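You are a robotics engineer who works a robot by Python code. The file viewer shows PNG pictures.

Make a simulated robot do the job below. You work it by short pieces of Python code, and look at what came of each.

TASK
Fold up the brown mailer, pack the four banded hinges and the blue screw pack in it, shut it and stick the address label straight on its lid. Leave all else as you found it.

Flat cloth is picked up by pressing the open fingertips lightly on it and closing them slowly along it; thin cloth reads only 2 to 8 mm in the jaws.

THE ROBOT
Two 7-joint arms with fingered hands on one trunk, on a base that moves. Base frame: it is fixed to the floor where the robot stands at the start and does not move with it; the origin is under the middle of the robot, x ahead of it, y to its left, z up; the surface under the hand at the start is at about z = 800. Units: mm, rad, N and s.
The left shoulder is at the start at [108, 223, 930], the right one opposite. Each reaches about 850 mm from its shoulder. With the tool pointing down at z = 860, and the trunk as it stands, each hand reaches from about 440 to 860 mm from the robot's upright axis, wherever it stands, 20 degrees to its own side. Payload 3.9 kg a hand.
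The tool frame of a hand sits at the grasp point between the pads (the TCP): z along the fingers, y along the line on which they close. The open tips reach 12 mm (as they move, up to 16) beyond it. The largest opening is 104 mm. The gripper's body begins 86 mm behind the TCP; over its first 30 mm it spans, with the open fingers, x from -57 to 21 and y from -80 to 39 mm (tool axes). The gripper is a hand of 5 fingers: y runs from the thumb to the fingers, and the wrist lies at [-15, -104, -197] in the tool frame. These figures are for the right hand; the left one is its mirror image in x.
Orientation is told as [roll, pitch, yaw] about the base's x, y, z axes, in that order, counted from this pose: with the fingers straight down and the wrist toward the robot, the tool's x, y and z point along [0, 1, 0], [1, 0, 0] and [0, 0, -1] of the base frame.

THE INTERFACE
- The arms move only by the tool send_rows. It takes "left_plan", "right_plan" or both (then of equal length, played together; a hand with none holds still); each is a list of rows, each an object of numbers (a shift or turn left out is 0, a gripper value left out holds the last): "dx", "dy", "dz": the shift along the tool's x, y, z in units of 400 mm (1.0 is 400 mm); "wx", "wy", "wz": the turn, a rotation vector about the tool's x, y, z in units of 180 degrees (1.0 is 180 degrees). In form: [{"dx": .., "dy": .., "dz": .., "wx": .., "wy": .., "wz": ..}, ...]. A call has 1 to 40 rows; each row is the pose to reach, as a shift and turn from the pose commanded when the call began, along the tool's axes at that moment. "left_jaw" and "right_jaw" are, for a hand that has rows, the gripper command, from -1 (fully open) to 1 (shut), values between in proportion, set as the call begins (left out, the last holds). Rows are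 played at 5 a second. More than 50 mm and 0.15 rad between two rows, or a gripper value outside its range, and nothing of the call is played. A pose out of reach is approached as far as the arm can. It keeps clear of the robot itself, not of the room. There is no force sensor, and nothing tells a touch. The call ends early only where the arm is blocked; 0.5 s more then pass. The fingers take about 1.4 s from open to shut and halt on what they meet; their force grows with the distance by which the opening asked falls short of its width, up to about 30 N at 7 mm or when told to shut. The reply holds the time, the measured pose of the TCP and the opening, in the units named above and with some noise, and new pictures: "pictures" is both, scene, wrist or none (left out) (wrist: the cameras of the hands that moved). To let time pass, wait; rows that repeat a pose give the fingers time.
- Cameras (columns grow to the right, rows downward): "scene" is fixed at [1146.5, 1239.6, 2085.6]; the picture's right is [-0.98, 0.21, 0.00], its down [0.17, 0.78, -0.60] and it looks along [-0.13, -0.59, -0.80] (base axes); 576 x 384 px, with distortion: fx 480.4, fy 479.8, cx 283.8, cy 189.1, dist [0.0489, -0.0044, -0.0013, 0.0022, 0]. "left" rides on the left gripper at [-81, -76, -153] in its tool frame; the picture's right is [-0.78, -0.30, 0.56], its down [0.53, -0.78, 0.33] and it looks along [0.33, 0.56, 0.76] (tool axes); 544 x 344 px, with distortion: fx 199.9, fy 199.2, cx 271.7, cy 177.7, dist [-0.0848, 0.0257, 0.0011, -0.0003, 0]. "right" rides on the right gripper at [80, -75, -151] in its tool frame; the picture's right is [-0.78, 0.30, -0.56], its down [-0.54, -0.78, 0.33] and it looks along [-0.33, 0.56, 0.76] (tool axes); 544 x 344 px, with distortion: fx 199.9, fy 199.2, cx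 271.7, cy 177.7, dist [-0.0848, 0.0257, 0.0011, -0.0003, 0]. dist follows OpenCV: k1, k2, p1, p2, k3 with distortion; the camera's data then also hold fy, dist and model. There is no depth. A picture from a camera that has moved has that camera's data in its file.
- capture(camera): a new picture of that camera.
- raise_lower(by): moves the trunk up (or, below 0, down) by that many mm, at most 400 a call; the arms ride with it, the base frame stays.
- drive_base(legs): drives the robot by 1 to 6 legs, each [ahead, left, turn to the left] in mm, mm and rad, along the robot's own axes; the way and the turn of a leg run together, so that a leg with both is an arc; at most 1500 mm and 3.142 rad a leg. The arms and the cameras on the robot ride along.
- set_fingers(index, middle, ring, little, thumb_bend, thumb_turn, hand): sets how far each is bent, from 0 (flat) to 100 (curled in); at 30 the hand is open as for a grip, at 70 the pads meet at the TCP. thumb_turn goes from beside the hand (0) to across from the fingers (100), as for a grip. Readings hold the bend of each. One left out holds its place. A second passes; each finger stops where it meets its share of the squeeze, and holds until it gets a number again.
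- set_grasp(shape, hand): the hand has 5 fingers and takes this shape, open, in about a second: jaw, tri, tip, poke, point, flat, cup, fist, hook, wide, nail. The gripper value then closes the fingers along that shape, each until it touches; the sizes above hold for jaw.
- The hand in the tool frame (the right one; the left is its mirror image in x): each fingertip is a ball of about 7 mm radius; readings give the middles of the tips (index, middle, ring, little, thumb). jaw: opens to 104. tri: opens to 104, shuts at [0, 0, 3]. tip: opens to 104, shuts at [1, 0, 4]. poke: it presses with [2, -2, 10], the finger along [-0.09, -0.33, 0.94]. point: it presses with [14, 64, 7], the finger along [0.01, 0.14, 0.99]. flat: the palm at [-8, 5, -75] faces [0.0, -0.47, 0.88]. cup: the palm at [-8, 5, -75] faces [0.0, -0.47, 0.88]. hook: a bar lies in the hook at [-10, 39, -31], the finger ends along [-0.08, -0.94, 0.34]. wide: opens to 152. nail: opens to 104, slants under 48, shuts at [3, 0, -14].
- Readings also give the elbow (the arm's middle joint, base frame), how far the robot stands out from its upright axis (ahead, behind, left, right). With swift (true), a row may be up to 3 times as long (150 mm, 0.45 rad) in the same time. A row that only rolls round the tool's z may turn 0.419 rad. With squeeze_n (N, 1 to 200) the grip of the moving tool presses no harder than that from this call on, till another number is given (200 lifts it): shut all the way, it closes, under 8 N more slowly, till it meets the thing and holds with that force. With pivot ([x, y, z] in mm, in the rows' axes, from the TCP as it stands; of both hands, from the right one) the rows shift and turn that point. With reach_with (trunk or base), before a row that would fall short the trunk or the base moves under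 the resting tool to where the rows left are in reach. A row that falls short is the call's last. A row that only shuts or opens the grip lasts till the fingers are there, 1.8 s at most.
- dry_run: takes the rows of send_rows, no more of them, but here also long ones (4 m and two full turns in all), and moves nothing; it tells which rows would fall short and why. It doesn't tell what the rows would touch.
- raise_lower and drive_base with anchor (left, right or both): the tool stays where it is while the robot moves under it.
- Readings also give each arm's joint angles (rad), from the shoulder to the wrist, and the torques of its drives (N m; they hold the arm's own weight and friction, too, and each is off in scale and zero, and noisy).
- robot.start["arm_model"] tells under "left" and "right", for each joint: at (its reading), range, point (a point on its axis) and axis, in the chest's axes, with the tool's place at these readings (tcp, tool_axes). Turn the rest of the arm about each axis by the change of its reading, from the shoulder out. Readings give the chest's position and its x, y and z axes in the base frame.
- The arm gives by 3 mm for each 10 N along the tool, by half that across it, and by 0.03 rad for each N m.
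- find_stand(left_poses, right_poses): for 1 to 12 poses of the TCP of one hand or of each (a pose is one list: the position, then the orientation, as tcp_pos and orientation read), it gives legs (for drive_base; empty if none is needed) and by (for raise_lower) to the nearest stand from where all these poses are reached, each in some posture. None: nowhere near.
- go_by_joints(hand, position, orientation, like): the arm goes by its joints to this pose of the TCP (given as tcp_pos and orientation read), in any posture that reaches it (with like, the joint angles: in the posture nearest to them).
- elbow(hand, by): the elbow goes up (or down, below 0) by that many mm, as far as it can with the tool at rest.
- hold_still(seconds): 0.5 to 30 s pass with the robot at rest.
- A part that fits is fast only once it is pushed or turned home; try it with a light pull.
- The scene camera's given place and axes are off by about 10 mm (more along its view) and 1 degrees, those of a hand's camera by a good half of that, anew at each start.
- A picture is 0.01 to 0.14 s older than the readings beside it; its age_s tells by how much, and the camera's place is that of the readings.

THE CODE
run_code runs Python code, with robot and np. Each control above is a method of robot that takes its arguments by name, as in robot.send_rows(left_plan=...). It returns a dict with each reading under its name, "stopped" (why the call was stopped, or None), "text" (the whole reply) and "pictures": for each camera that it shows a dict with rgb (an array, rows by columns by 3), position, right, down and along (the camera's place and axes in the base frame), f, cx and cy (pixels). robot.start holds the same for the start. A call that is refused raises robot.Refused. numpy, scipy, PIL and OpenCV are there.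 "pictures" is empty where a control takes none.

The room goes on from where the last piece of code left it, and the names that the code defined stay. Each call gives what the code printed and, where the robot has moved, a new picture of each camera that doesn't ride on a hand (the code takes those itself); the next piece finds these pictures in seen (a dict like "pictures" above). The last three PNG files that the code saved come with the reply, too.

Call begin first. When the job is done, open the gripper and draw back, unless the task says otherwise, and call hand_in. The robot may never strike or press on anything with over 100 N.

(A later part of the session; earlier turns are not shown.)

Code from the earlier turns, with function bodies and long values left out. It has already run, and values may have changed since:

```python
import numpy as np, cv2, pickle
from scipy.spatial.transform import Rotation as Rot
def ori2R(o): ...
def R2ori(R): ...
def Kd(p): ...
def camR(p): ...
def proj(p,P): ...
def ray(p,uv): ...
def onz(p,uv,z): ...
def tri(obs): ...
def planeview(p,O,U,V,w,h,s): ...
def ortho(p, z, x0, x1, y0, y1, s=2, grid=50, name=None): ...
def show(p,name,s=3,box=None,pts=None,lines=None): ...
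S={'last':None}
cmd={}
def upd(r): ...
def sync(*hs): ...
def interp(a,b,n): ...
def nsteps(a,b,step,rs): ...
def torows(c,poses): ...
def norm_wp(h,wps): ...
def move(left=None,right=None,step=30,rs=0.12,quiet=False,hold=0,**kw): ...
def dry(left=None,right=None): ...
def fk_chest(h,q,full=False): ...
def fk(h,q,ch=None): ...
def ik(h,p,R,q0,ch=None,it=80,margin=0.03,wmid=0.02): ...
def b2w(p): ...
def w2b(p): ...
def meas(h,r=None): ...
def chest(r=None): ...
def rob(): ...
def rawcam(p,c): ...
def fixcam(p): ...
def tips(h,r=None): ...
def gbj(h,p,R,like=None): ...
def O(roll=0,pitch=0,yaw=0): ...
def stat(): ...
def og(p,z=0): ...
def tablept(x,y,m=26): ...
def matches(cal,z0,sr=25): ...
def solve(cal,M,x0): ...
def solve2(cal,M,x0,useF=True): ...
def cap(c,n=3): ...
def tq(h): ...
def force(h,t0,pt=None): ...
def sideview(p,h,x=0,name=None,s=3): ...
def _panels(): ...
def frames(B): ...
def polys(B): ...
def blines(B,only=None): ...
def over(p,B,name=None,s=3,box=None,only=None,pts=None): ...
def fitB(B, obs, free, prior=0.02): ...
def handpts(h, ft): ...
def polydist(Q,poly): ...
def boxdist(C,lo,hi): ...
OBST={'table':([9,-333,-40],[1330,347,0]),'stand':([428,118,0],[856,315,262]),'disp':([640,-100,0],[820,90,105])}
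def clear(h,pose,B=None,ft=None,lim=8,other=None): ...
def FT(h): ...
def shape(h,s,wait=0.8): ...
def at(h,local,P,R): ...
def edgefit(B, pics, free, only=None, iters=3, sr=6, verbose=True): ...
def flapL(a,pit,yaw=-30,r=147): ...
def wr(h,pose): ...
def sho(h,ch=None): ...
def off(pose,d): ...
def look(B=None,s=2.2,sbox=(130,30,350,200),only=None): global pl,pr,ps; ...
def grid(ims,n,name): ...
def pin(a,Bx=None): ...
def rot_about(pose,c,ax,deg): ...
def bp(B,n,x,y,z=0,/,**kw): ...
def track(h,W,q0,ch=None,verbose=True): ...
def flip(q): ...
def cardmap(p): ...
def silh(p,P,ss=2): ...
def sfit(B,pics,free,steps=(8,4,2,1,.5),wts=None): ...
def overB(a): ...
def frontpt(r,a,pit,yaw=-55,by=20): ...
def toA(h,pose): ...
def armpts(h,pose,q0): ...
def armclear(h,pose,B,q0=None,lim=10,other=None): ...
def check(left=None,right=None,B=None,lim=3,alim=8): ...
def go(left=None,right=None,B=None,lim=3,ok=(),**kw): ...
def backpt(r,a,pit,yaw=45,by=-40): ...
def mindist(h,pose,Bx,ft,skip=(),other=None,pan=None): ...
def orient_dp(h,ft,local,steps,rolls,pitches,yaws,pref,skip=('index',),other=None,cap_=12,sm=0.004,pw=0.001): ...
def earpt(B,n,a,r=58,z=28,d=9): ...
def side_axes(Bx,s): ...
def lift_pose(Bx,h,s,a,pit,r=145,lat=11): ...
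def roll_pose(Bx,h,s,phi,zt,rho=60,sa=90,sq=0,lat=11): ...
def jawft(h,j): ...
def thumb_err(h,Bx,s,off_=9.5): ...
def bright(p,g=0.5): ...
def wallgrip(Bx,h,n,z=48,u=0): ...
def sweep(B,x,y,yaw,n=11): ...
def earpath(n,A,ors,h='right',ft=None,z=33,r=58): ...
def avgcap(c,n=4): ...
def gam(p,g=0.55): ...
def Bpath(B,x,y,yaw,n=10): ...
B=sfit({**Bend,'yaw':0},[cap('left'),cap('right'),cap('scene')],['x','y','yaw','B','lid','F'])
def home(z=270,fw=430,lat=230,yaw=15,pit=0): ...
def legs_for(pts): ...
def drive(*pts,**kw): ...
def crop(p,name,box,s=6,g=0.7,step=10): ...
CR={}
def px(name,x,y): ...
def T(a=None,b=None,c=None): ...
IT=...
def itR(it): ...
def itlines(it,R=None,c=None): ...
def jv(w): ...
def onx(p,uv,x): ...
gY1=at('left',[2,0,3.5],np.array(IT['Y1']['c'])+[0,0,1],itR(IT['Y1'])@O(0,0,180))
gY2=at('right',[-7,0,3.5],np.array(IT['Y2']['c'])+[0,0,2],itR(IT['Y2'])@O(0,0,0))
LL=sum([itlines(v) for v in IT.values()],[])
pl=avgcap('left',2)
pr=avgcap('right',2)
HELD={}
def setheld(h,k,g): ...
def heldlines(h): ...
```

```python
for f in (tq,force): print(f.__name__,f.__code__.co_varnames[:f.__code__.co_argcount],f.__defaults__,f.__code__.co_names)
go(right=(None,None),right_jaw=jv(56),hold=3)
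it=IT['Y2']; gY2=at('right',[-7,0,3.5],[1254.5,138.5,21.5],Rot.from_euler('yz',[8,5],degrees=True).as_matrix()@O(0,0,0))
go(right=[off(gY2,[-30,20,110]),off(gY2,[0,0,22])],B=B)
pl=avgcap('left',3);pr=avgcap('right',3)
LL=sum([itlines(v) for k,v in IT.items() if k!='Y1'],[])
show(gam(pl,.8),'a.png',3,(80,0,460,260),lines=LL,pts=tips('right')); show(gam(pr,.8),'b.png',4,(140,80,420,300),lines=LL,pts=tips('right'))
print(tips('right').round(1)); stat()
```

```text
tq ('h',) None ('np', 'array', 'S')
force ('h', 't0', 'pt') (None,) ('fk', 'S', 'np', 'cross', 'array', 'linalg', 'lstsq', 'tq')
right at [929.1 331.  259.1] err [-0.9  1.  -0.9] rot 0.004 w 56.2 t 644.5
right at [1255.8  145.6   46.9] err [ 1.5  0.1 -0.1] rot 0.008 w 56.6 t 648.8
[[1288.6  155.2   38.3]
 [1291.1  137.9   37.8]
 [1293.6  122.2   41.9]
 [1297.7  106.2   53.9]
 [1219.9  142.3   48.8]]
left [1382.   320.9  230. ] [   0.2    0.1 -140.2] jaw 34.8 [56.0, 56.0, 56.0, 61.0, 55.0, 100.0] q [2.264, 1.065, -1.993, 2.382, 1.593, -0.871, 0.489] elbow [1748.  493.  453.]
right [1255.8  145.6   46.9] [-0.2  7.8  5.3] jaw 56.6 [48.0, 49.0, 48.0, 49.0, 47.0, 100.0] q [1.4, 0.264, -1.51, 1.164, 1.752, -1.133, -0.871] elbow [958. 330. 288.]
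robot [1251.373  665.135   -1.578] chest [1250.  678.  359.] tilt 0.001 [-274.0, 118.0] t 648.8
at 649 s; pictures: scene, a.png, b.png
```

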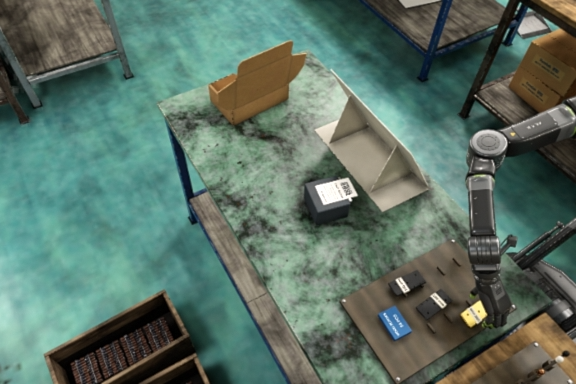

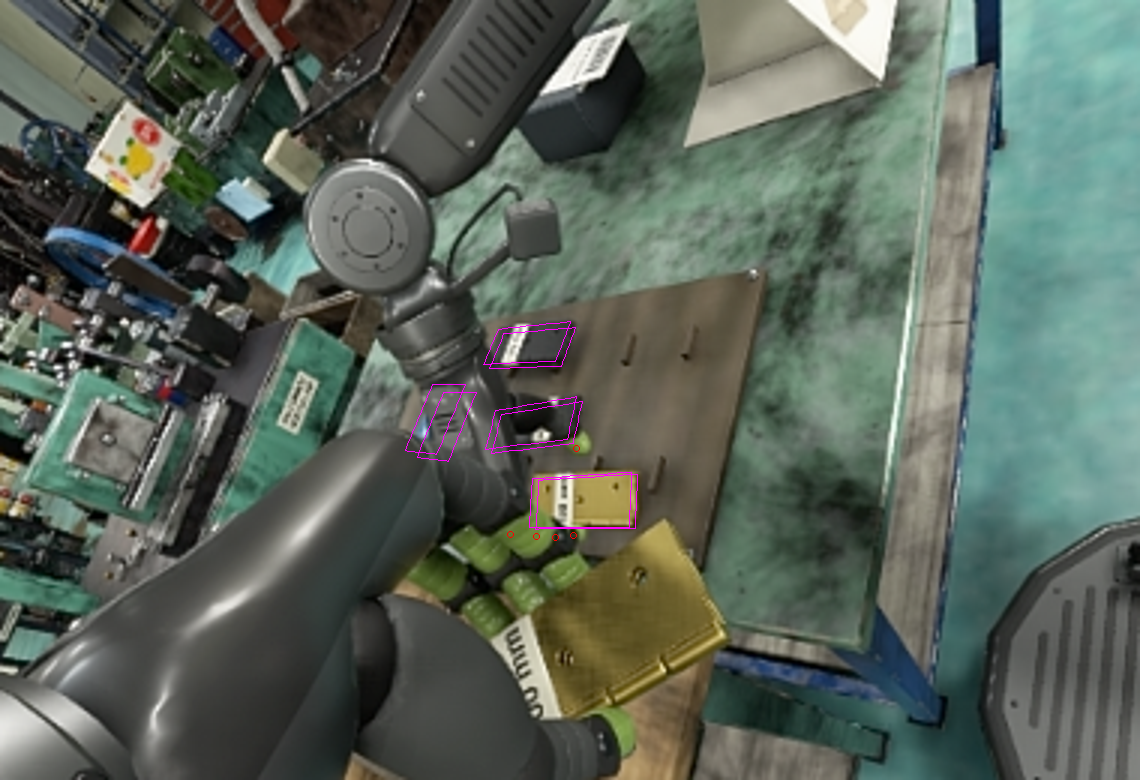

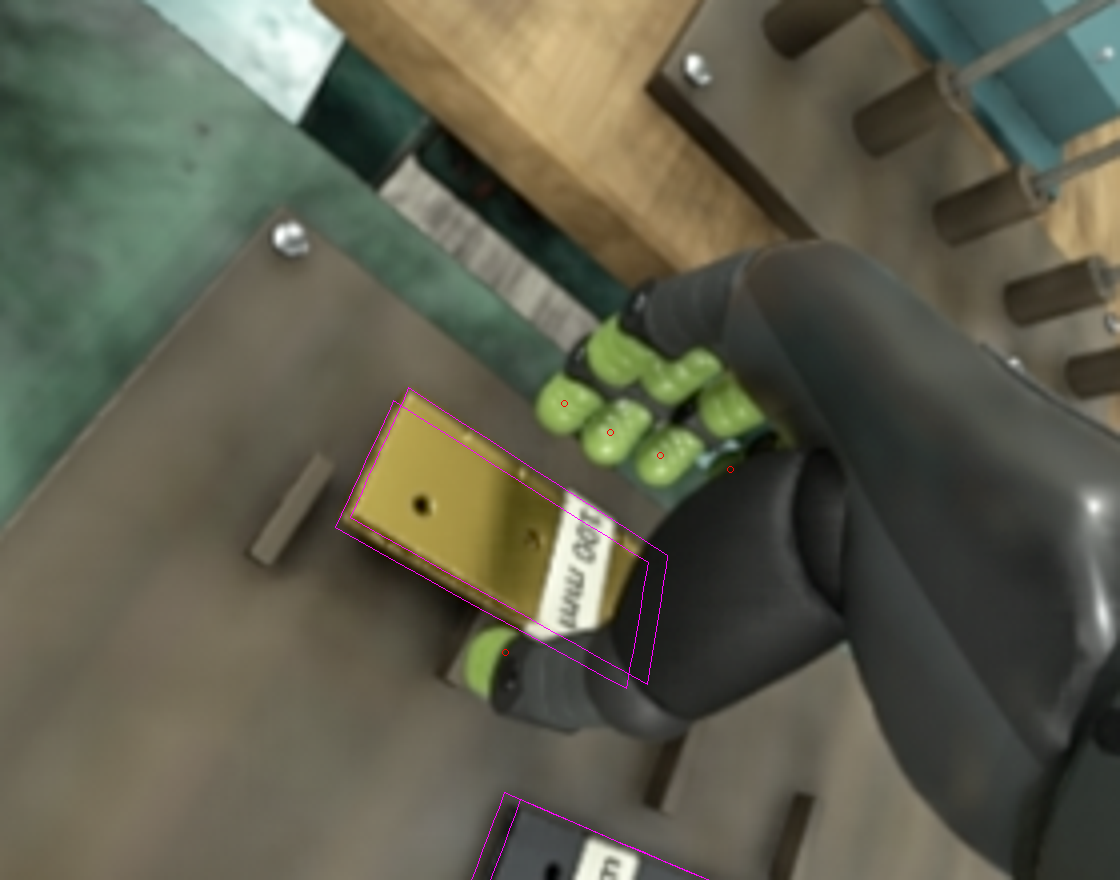

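```python
go(right=off(gY2,[-0.5,0,6]),step=5,hold=1)
go(right=off(gY2,[-0.5,0,4]),step=2,hold=1)
t0=tq('right')
for dz in (2.5,1,-0.5,-2):
    move(right=off(gY2,[-0.5,0,dz]),step=2,hold=1,quiet=True)
    f=force('right',t0); print(dz,meas('right')[0].round(1),np.round(f,1),tips('right')[[0,1,4],2].round(1),S['last']['right_bend'])
    if np.ravel(f)[2]>6 or np.ravel(f)[2]<-6: break
```

```text
right at [1254.4  146.3   30. ] err [ 0.5  0.8 -1. ] rot 0.008 w 56.6 t 650.1
right at [1254.5  147.3   29.2] err [0.6 1.8 0.2] rot 0.007 w 56.6 t 651.3
2.5 [1254.6  147.4   28.9] [ 0.7 -0.4  1.3] [21.1 19.9 30.7] [49.0, 49.0, 48.0, 49.0, 47.0, 100.0]
1 [1255.   147.6   28.7] [0.8 0.7 2.9] [21.  19.7 30.5] [49.0, 49.0, 48.0, 49.0, 47.0, 100.0]
-0.5 [1255.   146.3   28.8] [1.4 1.7 6.5] [21.2 20.  30.4] [49.0, 48.0, 48.0, 49.0, 47.0, 100.0]
at 654 s; pictures: scene
```

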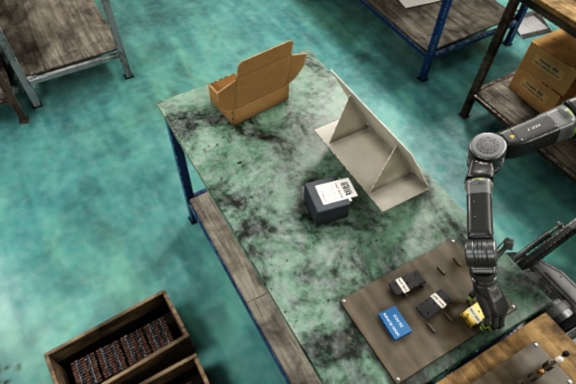

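```python
Rg=Rot.from_euler('yz',[4.5,5],degrees=True).as_matrix()@O(0,0,0)
mid=FT('right')[1]
gY2=at('right',mid,[1289.5,141.5,20.3],Rg)
go(right=off(cmd['right'],[0,0,5]),step=3)
go(right=[off(gY2,[0,0,3]),gY2],step=2,rs=0.03,hold=1)
print(tips('right').round(1))
go(right=(None,None),right_jaw=1,squeeze_n=20,hold=4)
print(tips('right').round(1))
go(right=off(cmd['right'],[0,0,12]),step=4,hold=1)
print(tips('right').round(1))
IT['Y2']['c'][2]=21.5
setheld('right','Y2',gY2)
pl=avgcap('left',2);pr=avgcap('right',2)
show(gam(pl,.8),'a.png',6,(210,100,350,220),lines=heldlines('right')); show(gam(pr,.8),'b.png',5,(170,110,370,280),lines=heldlines('right'))
```

```text
right at [1254.8  147.5   29.3] err [ 0.9  2.  -0.2] rot 0.006 w 56.8 t 654.5
right at [1255.   150.6   27.4] err [ 1.1  1.3 -0.1] rot 0.006 w 55.8 t 655.9
[[1288.8  159.9   20.9]
 [1290.7  143.    20.2]
 [1293.   127.2   24.3]
 [1296.3  111.    36.3]
 [1217.6  146.8   27.4]]
right at [1255.   150.7   27.9] err [1.2 1.4 0.4] rot 0.007 w 40.2 t 658.4
[[1283.8  159.3   21.4]
 [1285.3  142.1   21.4]
 [1281.8  125.7   25.4]
 [1285.8  110.9   38.1]
 [1230.7  148.9   26.6]]
right at [1255.9  151.    36.9] err [ 2.1  1.7 -2.6] rot 0.007 w 35.3 t 659.4
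[[1283.1  159.2   31.2]
 [1286.7  143.1   29.8]
 [1277.8  126.8   35.7]
 [1286.   111.1   46.5]
 [1236.4  149.6   36.8]]
at 659 s; pictures: scene, a.png, b.png
```

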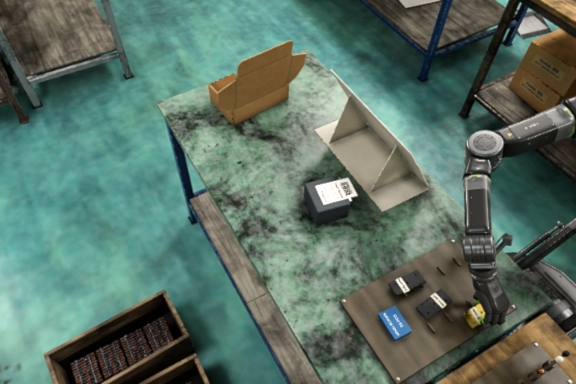

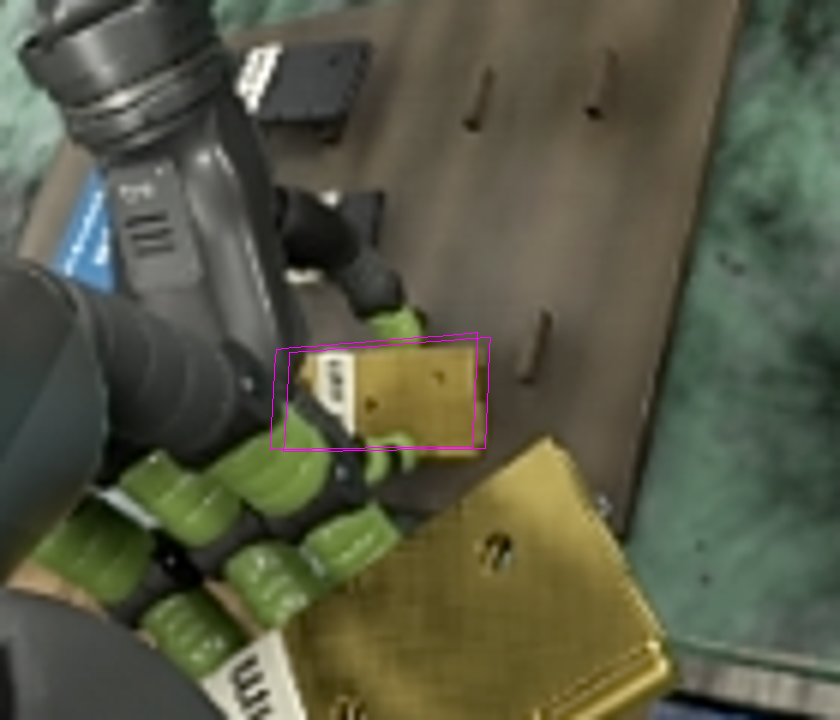

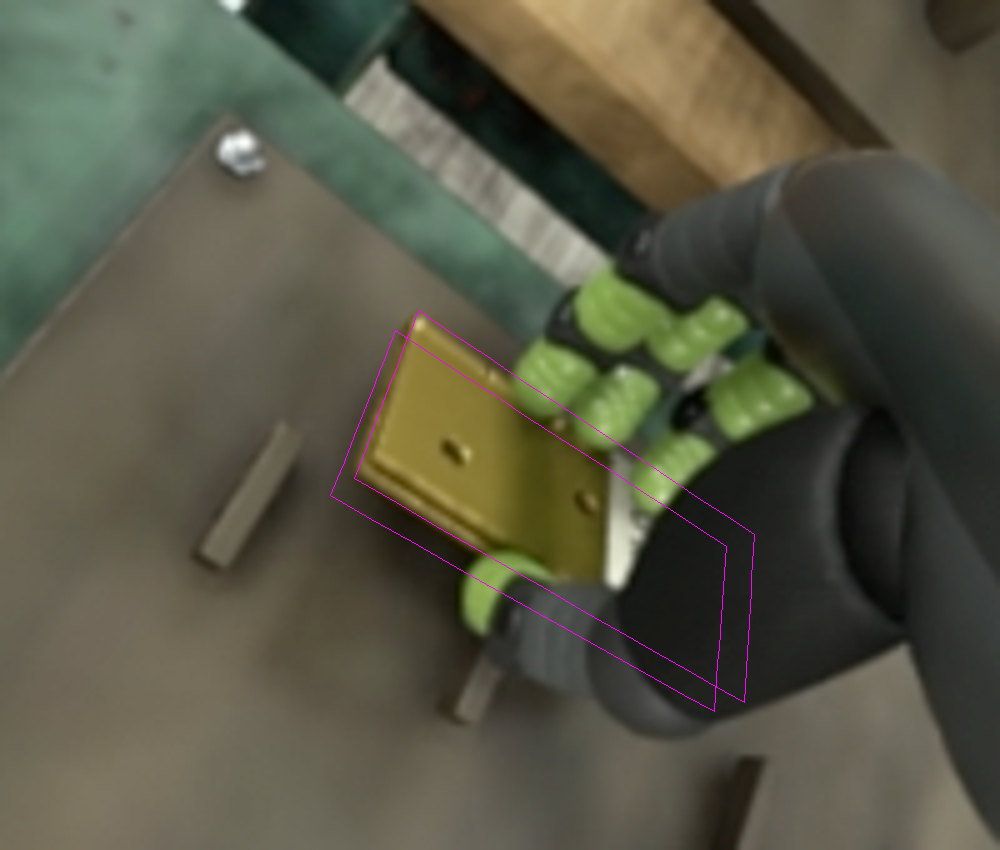

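```python
go(right=off(gY2,[0,0,2]),step=3,hold=1)
print(tips('right').round(1))
go(right=(None,None),right_jaw=jv(56),hold=4)
go(right=off(gY2,[-20,0,45]),step=8,hold=1)
pl=avgcap('left',2);pr=avgcap('right',2)
LL=itlines(IT['Y2'])
show(gam(pl,.8),'a.png',6,(210,100,350,220),lines=LL); show(gam(pr,.8),'b.png',5,(170,110,370,280),lines=LL)
```

```text
right at [1255.5  150.1   31.3] err [1.6 0.8 1.8] rot 0.009 w 35.0 t 660.6
[[1282.7  158.3   25.7]
 [1285.4  142.1   25.6]
 [1277.4  126.    30.4]
 [1283.3  109.5   41.3]
 [1235.3  147.9   30.8]]
right at [1254.   151.    29.1] err [ 0.2  1.7 -0.4] rot 0.005 w 56.3 t 662.6
right at [1234.3  150.4   71.9] err [ 0.5  1.1 -0.6] rot 0.005 w 56.3 t 664.2
at 664 s; pictures: scene, a.png, b.png
```

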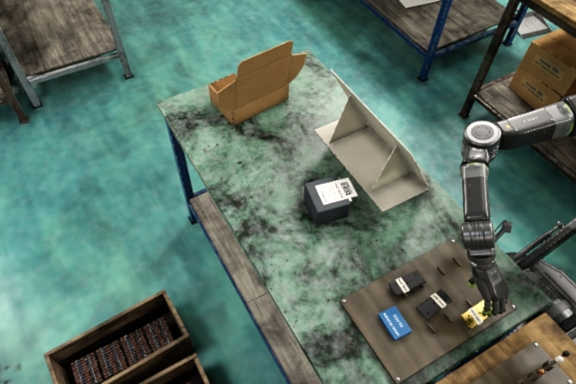

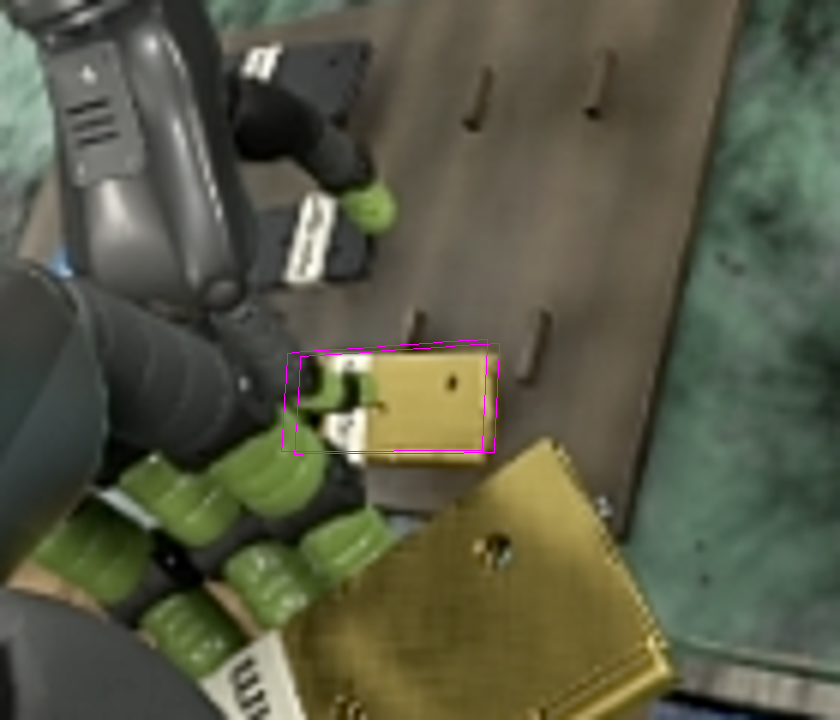

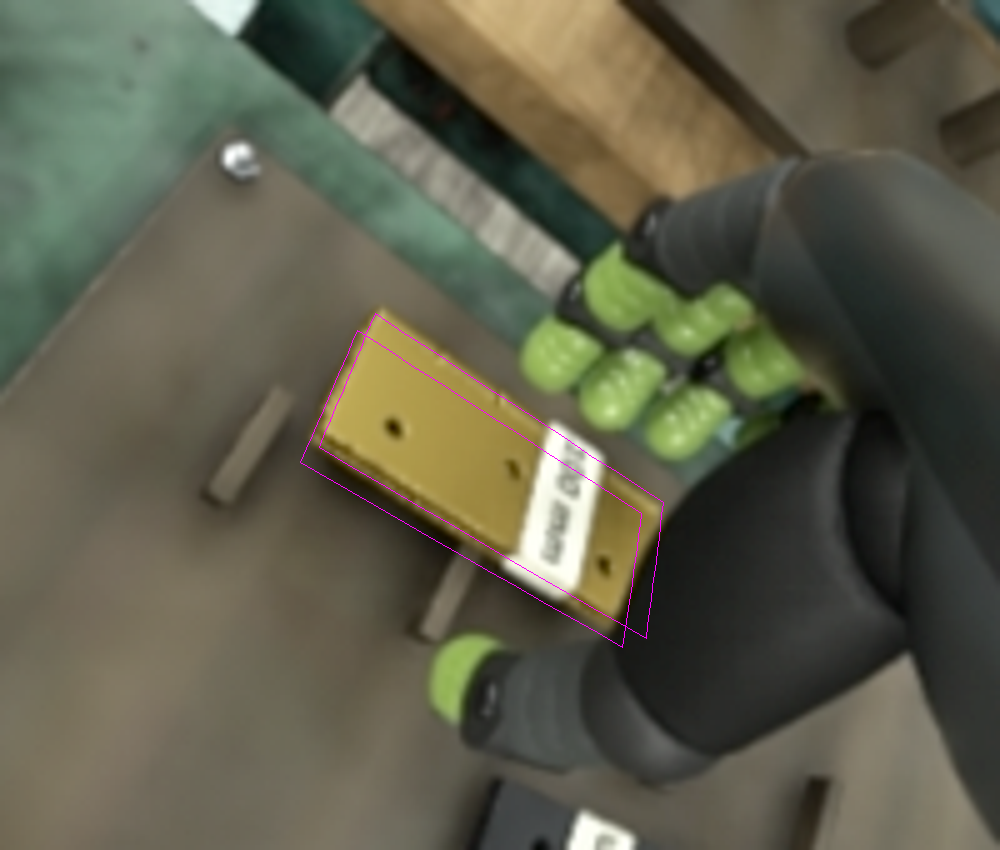

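```python
go(right=off(gY2,[-20,0,70]),step=15)
shape('right','nail')
for w in (70,56,50,46,40,30):
    move(right=(None,None),right_jaw=jv(w),hold=4,quiet=True); print(w,S['last']['right_width'],FT('right').tolist(),S['last']['right_bend'])
    if w==46: pl=avgcap('left',2);pr=avgcap('right',2); tp=tips('right')
show(gam(pl,.8),'a.png',6,(190,80,350,220),pts=tp); show(gam(pr,.8),'b.png',5,(170,110,370,280),pts=tp)
```

```text
right at [1233.7  150.7   96.4] err [-0.1  1.3 -1.1] rot 0.005 w 56.3 t 665.1
70 70.4 [[-0.1, 42.0, 1.9], [-8.7, -3.6, -47.5], [-25.2, -7.2, -54.9], [-36.2, -8.1, -62.1], [-1.0, -43.4, 2.8]] [44.0, 93.0, 95.0, 96.0, 44.0, 100.0]
56 55.7 [[0.4, 34.8, -7.1], [-8.7, -3.6, -47.5], [-25.2, -7.2, -54.9], [-36.2, -8.1, -62.1], [0.4, -35.9, -8.9]] [54.0, 93.0, 95.0, 96.0, 38.0, 100.0]
50 50.5 [[1.0, 32.2, -13.7], [-8.7, -3.6, -47.5], [-25.2, -7.2, -54.9], [-36.2, -8.1, -62.1], [-0.5, -33.1, -13.0]] [58.0, 93.0, 95.0, 96.0, 38.0, 100.0]
46 45.5 [[1.2, 29.3, -14.0], [-8.7, -3.6, -47.5], [-25.2, -7.2, -54.9], [-36.7, -7.7, -60.7], [0.5, -30.4, -14.9]] [61.0, 93.0, 95.0, 96.0, 39.0, 100.0]
40 41.8 [[2.0, 28.3, -13.7], [-8.7, -3.6, -47.5], [-25.2, -7.2, -54.9], [-36.0, -7.5, -61.3], [1.9, -27.8, -15.0]] [64.0, 93.0, 95.0, 96.0, 43.0, 100.0]
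30 30.2 [[1.8, 22.1, -14.3], [-8.7, -4.0, -47.6], [-25.0, -6.6, -55.8], [-37.7, -8.2, -59.8], [2.0, -22.8, -14.6]] [70.0, 93.0, 95.0, 96.0, 50.0, 100.0]
at 677 s; pictures: scene, a.png, b.png
```

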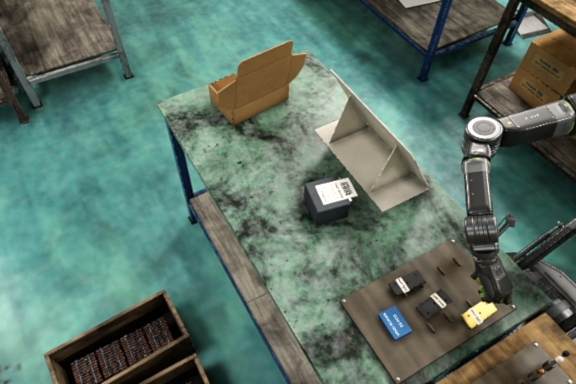

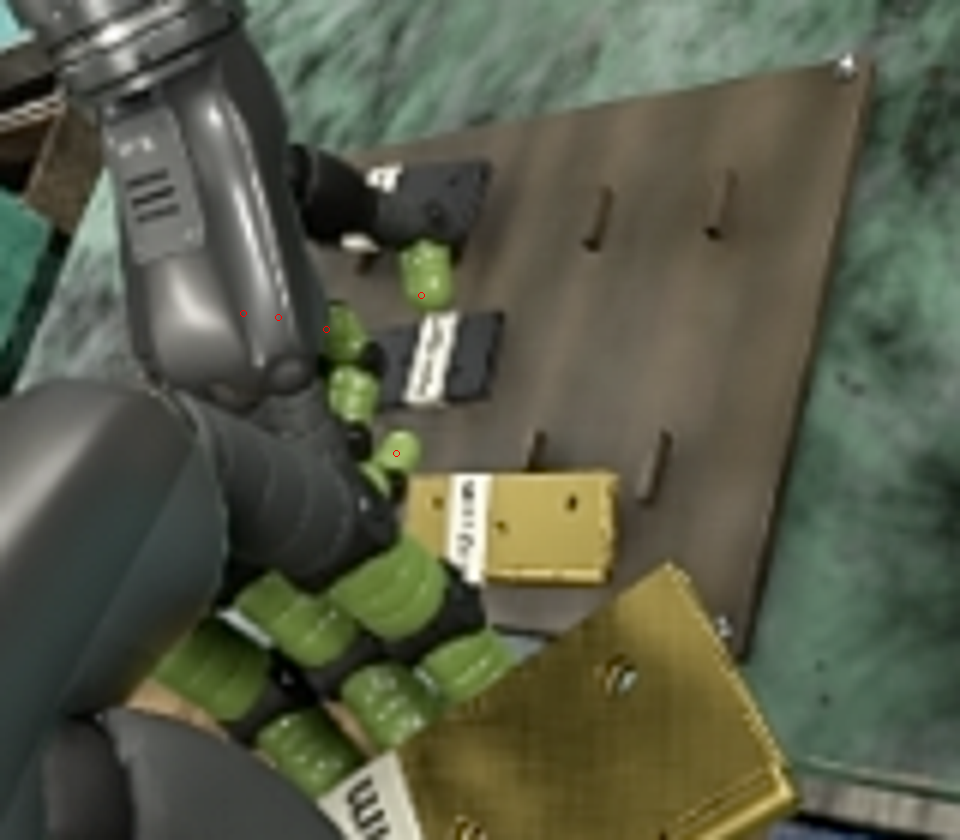

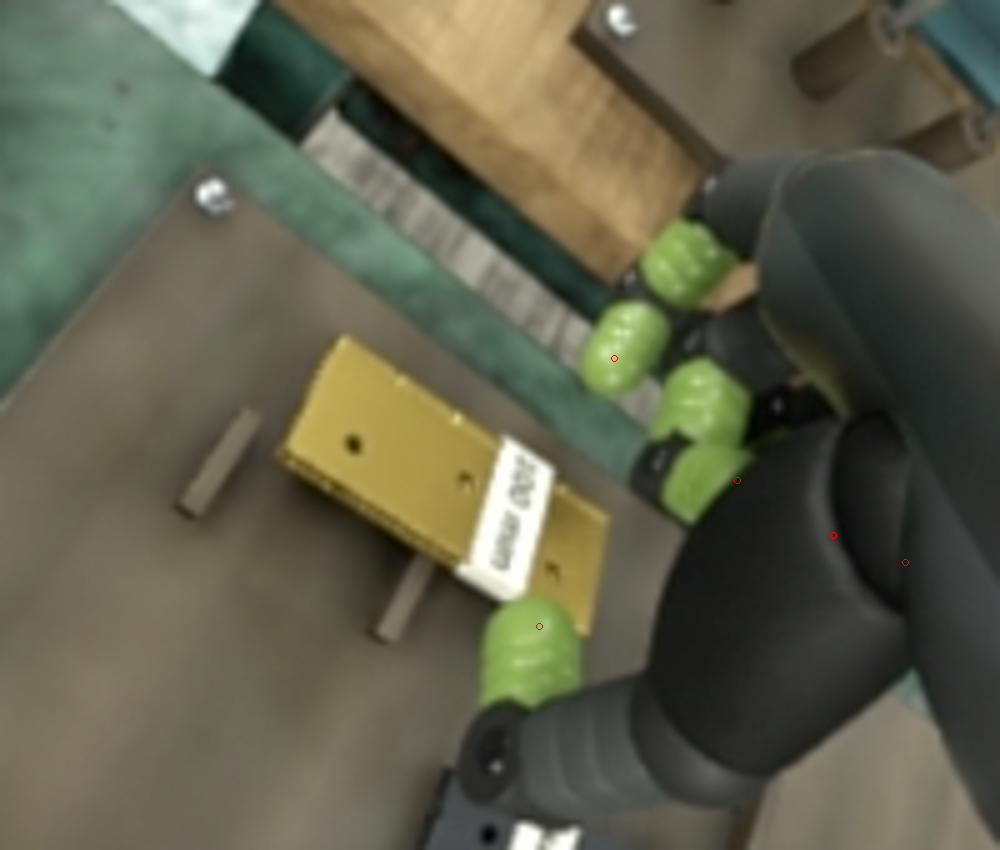

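```python
CR['a.png']=((190,80,350,220),6); CR['b.png']=((170,110,370,280),5)
Q={}
for k,v in {'h1':((571,502),(353,443)),'h2':((502,526),(465,479)),'h3':((437,503),(552,571)),'c1':((611,474),(281,449)),'c2':((604,574),(344,336)),'ribA':((665,432),(188,508)),'ribB':((539,432),(383,633))}.items():
    Q[k],s=T(*v); print(k,s)
print(onz(pr,px('b.png',609,517),20.5).round(1),onz(pr,px('b.png',589,634),30).round(1))
```

```text
h1 [1247.5  172.3   27.5] [0.1 0.1]
h2 [1258.7  139.9   25.4] [0.8 0.8]
h3 [1250.9  104.2   27.4] [0.7 0.7]
c1 [1235.   187.2   27.4] [0.1 0.1]
c2 [1273.6  189.5   20.1] [1.3 1.3]
ribA [1212.   197.6   15.6] [1.1 1.1]
ribB [1212.7  137.1   16.4] [1.4 1.4]
[[1279.8   89.3   20.5]] [[1241.3   85.9   30. ]]
at 677 s; pictures: none, as the robot has not moved
```

```python
IT['Y2'].update(c=[1256.8,138,20],yaw=3,sz=(41,100,8.5))
for k in ('K1','K2','Y1'): IT[k]['sz']=(41,100,8.5)
move(right=(None,None),right_jaw=jv(49),hold=3,quiet=True); print(FT('right')[[0,4]],S['last']['right_width'])
Rg=Rot.from_euler('yz',[9,3],degrees=True).as_matrix()@O(0,0,0)
m=FT('right')[[0,4]].mean(0)
gN=at('right',m,[1257.5,137.3,25],Rg)
go(right=[off(gN,[0,0,30]),off(gN,[0,0,10])],step=10,hold=1)
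e=meas('right')[0]-cmd['right'][0]; print(e)
def probe(h,pose,dzs,thr=3.0,d=(0,0,1)):
    d=np.array(d,float)
    move(**{h:off(pose,d*dzs[0])},step=2,hold=1,quiet=True); t0=tq(h)
    for dz in dzs[1:]:
        move(**{h:off(pose,d*dz)},step=2,hold=1,quiet=True)
        f=np.ravel(force(h,t0)); print(dz,meas(h)[0].round(1),np.round(f,1),tips(h)[[0,1,4]].round(1).tolist())
        if f[:3]@d>thr: break
    return dz
dz=probe('right',gN,[8,6,4.5,3,1.5,0,-1.5,-3],thr=3.5)
pl=avgcap('left',2);pr=avgcap('right',2)
LL=itlines(IT['Y2'])
show(gam(pl,.8),'a.png',6,(210,100,350,220),pts=tips('right')); show(gam(pr,.8),'b.png',5,(170,110,370,280),lines=LL,pts=tips('right'))
```

```text
[[  1.8  31.4 -13.9]
 [  0.8 -32.3 -14. ]] 48.8
right at [1256.4  136.    19.3] err [ 0.6  0.1 -1.9] rot 0.004 w 48.8 t 680.1
[ 0.59844055  0.09676037 -1.85135214]
6 [1257.   136.6   16.4] [-1.   0.7  0. ] [[1290.1, 140.1, 25.1], [1261.1, 127.9, 64.0], [1227.4, 135.7, 35.4]]
4.5 [1257.   138.1   14.8] [-0.9  0.2  0.9] [[1290.1, 141.7, 23.5], [1261.1, 129.5, 62.4], [1227.4, 137.3, 33.8]]
3 [1256.6  137.2   13.7] [ 0.  -0.3 -0.3] [[1289.7, 140.8, 22.4], [1260.7, 128.6, 61.3], [1226.9, 136.4, 32.7]]
1.5 [1256.2  135.8   13.4] [-0.5  0.7 -0.1] [[1289.3, 139.3, 22.1], [1260.4, 127.1, 61.0], [1226.6, 134.9, 32.4]]
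0 [1255.8  136.5   11.3] [ 0.3 -0.1  2.2] [[1288.8, 140.1, 20.0], [1259.9, 128.0, 58.9], [1226.6, 135.1, 29.8]]
-1.5 [1255.8  137.3   10.3] [-0.3  0.2  4.1] [[1288.8, 140.8, 19.0], [1259.9, 128.7, 57.9], [1226.4, 136.9, 29.2]]
at 684 s; pictures: scene, a.png, b.png
```

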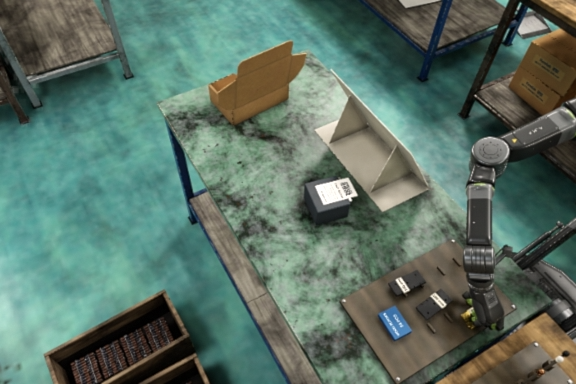

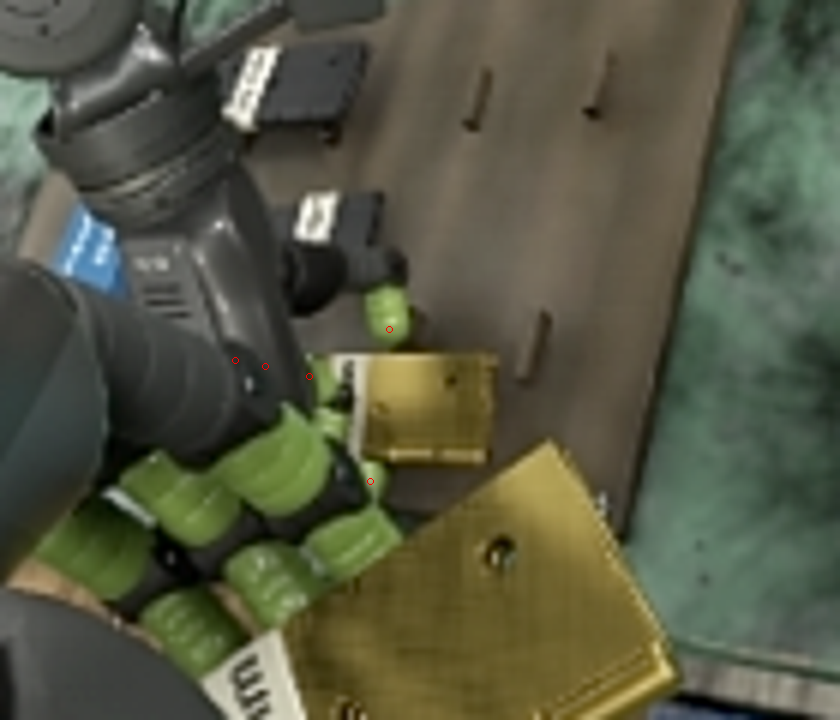

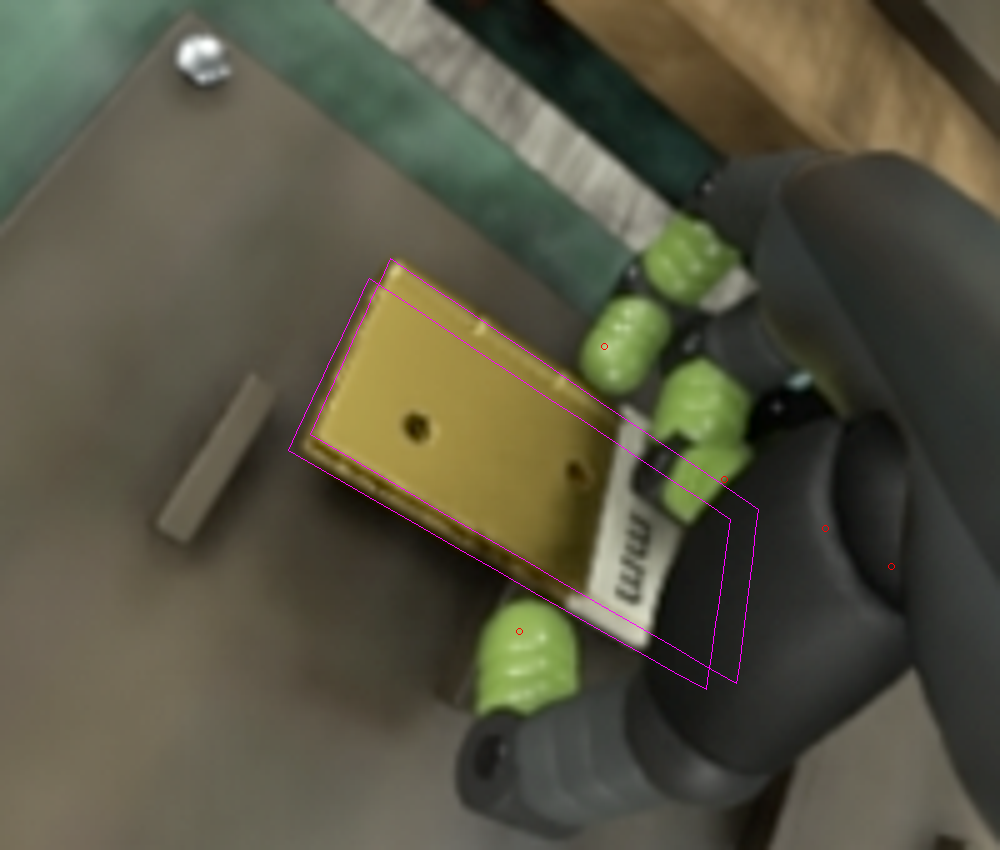

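```python
go(right=(None,None),right_jaw=1,squeeze_n=6,hold=6)
print(tips('right')[[0,4]].round(1))
g0=cmd['right']
go(right=off(g0,[0,0,16]),step=4,hold=1)
print(tips('right')[[0,4]].round(1))
setheld('right','Y2',off(g0,[0,0,1.5]))
pl=avgcap('left',2);pr=avgcap('right',2)
show(gam(pl,.8),'a.png',6,(210,100,350,220),lines=heldlines('right')); show(gam(pr,.8),'b.png',5,(170,110,370,280),lines=heldlines('right'))
```

```text
right at [1256.5  136.8   10.7] err [0.6 0.9 1. ] rot 0.004 w 42.1 t 686.8
[[1285.8  138.9   20.6]
 [1232.2  136.7   30.8]]
right at [1256.1  135.5   25.2] err [ 0.2 -0.4 -0.5] rot 0.004 w 41.8 t 688.1
[[1285.4  137.5   35.2]
 [1232.4  135.6   44.4]]
at 688 s; pictures: scene, a.png, b.png
```

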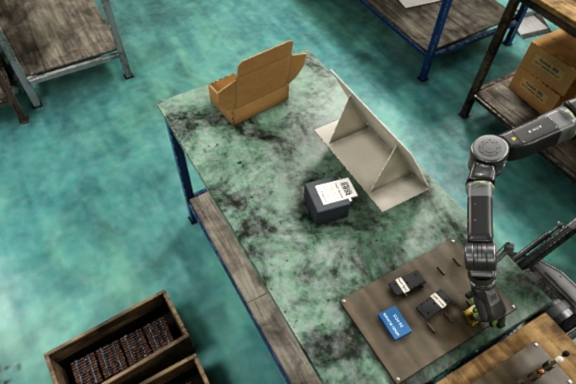

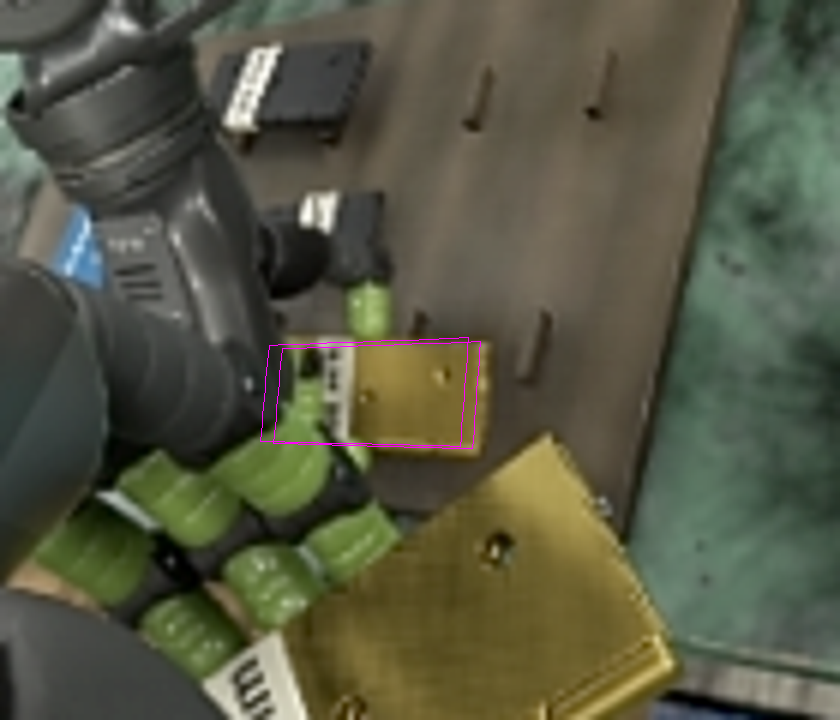

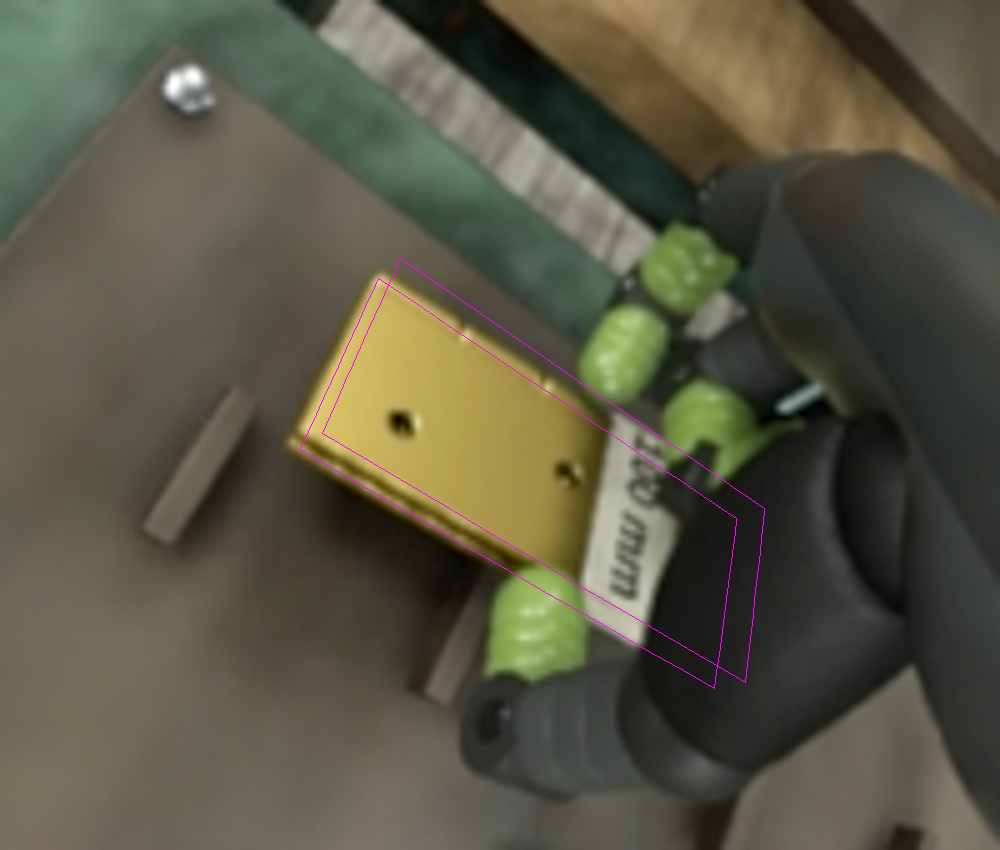

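```python
m=FT('right')[[0,4]].mean(0)
Rn=Rot.from_euler('yz',[0,1],degrees=True).as_matrix()@O(0,0,0)
go(right=[at('right',m,[1250,143,43],Rot.from_euler('yz',[5,2],degrees=True).as_matrix()@O(0,0,0)),at('right',m,[1229.5,166.5,42],Rn)],step=4,rs=0.02,hold=1)
print(tips('right')[[0,4]].round(1))
pl=avgcap('left',2);pr=avgcap('right',2)
show(gam(pl,.8),'a.png',6,(210,100,350,220),lines=heldlines('right')); show(gam(pr,.8),'b.png',5,(170,110,370,280),lines=heldlines('right'))
```

```text
right at [1228.2  166.3   27.1] err [-0.8  0.8 -0. ] rot 0.006 w 39.5 t 691.2
[[1256.5  169.3   41. ]
 [1201.8  167.1   42.4]]
at 691 s; pictures: scene, a.png, b.png
```

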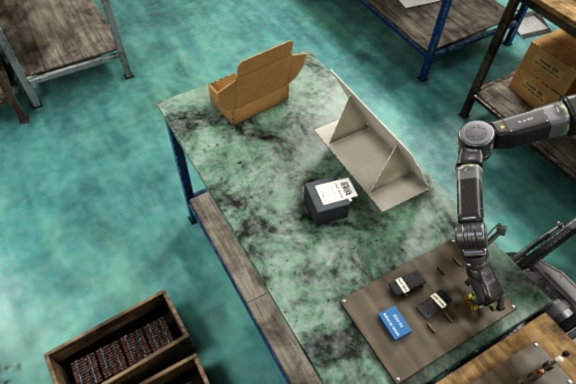

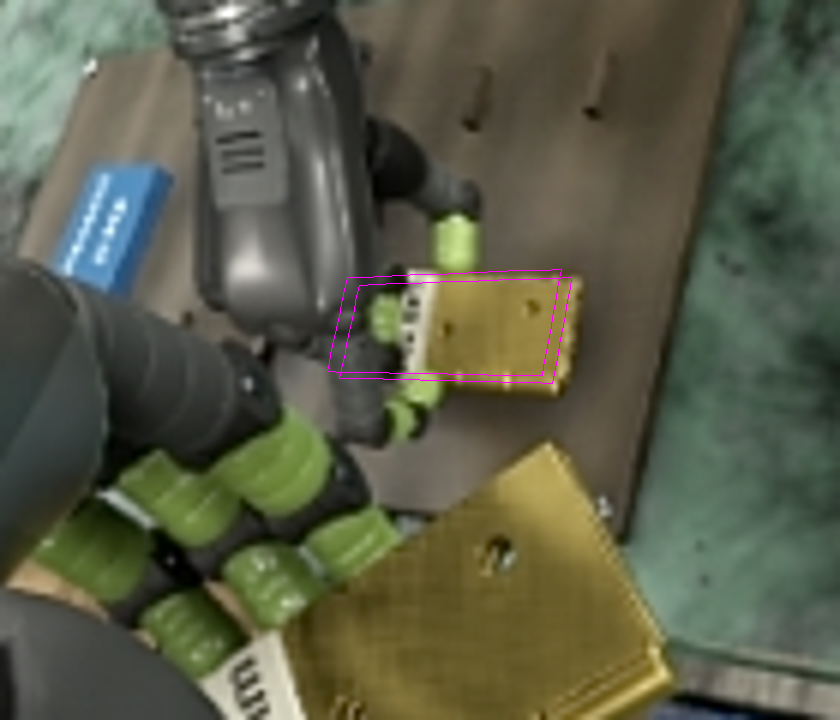

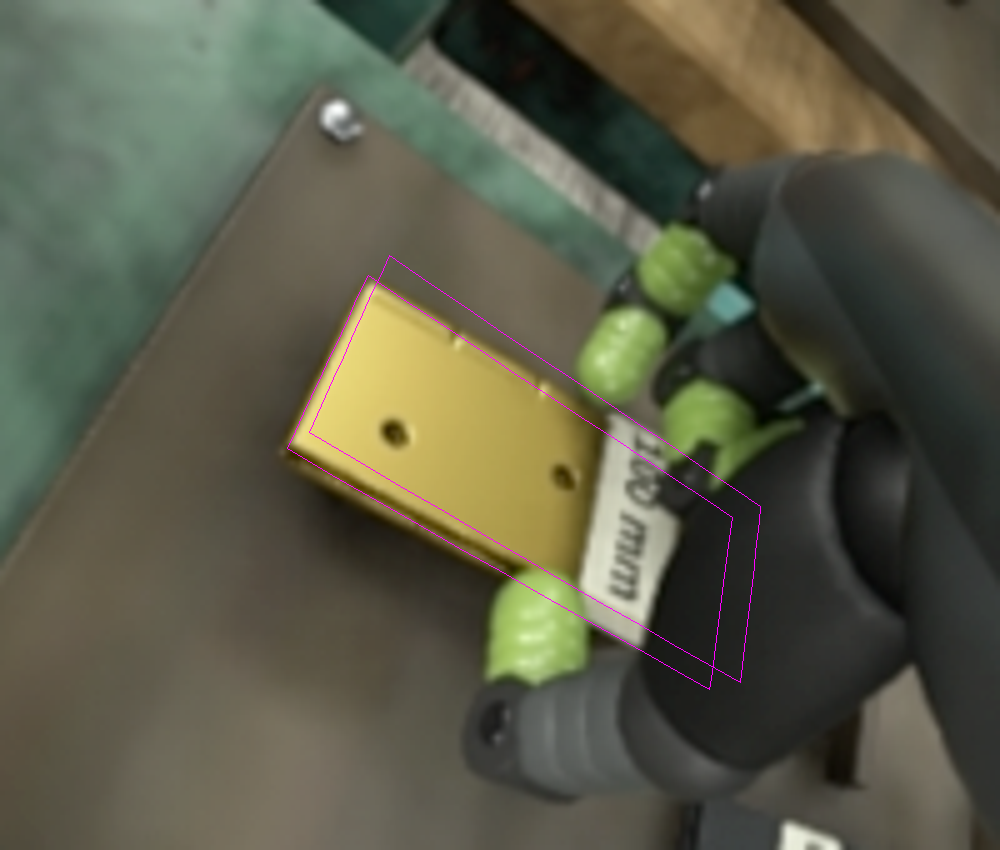

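```python
g=at('right',m,[1229.5,166.0,30],Rn)
dz=probe('right',g,[5,3,1.5,0,-1.5],thr=3.0)
go(right=(None,None),right_jaw=jv(52),hold=4)
go(right=off(cmd['right'],[0,0,55]),step=10)
shape('right','jaw'); move(right=(None,None),right_jaw=jv(60),hold=3,quiet=True)
pl=avgcap('left',2);pr=avgcap('right',2)
IT['Y2'].update(c=[1229,167,26],yaw=0,pit=0)
LL=itlines(IT['Y2'])
show(gam(pl,.8),'a.png',6,(210,100,350,220),lines=LL); show(gam(pr,.8),'b.png',5,(170,110,370,280),lines=LL)
```

```text
3 [1229.8  167.    19.1] [0.8 0.9 2.7] [[1258.0, 170.0, 33.1], [1227.4, 157.8, 78.0], [1204.3, 167.8, 34.4]]
1.5 [1229.7  167.    19. ] [2.8 0.5 2.1] [[1258.6, 169.1, 34.0], [1227.1, 158.0, 77.9], [1204.1, 167.9, 34.2]]
0 [1229.7  167.1   18.6] [ 2.5 -0.1  5.4] [[1258.6, 169.2, 33.6], [1227.0, 158.1, 77.5], [1204.1, 168.1, 33.8]]
right at [1228.8  166.7   14.3] err [-0.3  1.6 -0.9] rot 0.007 w 51.4 t 695.9
right at [1229.4  167.2   70.2] err [0.4 2.1 0.1] rot 0.007 w 51.4 t 697.6
at 701 s; pictures: scene, a.png, b.png
```

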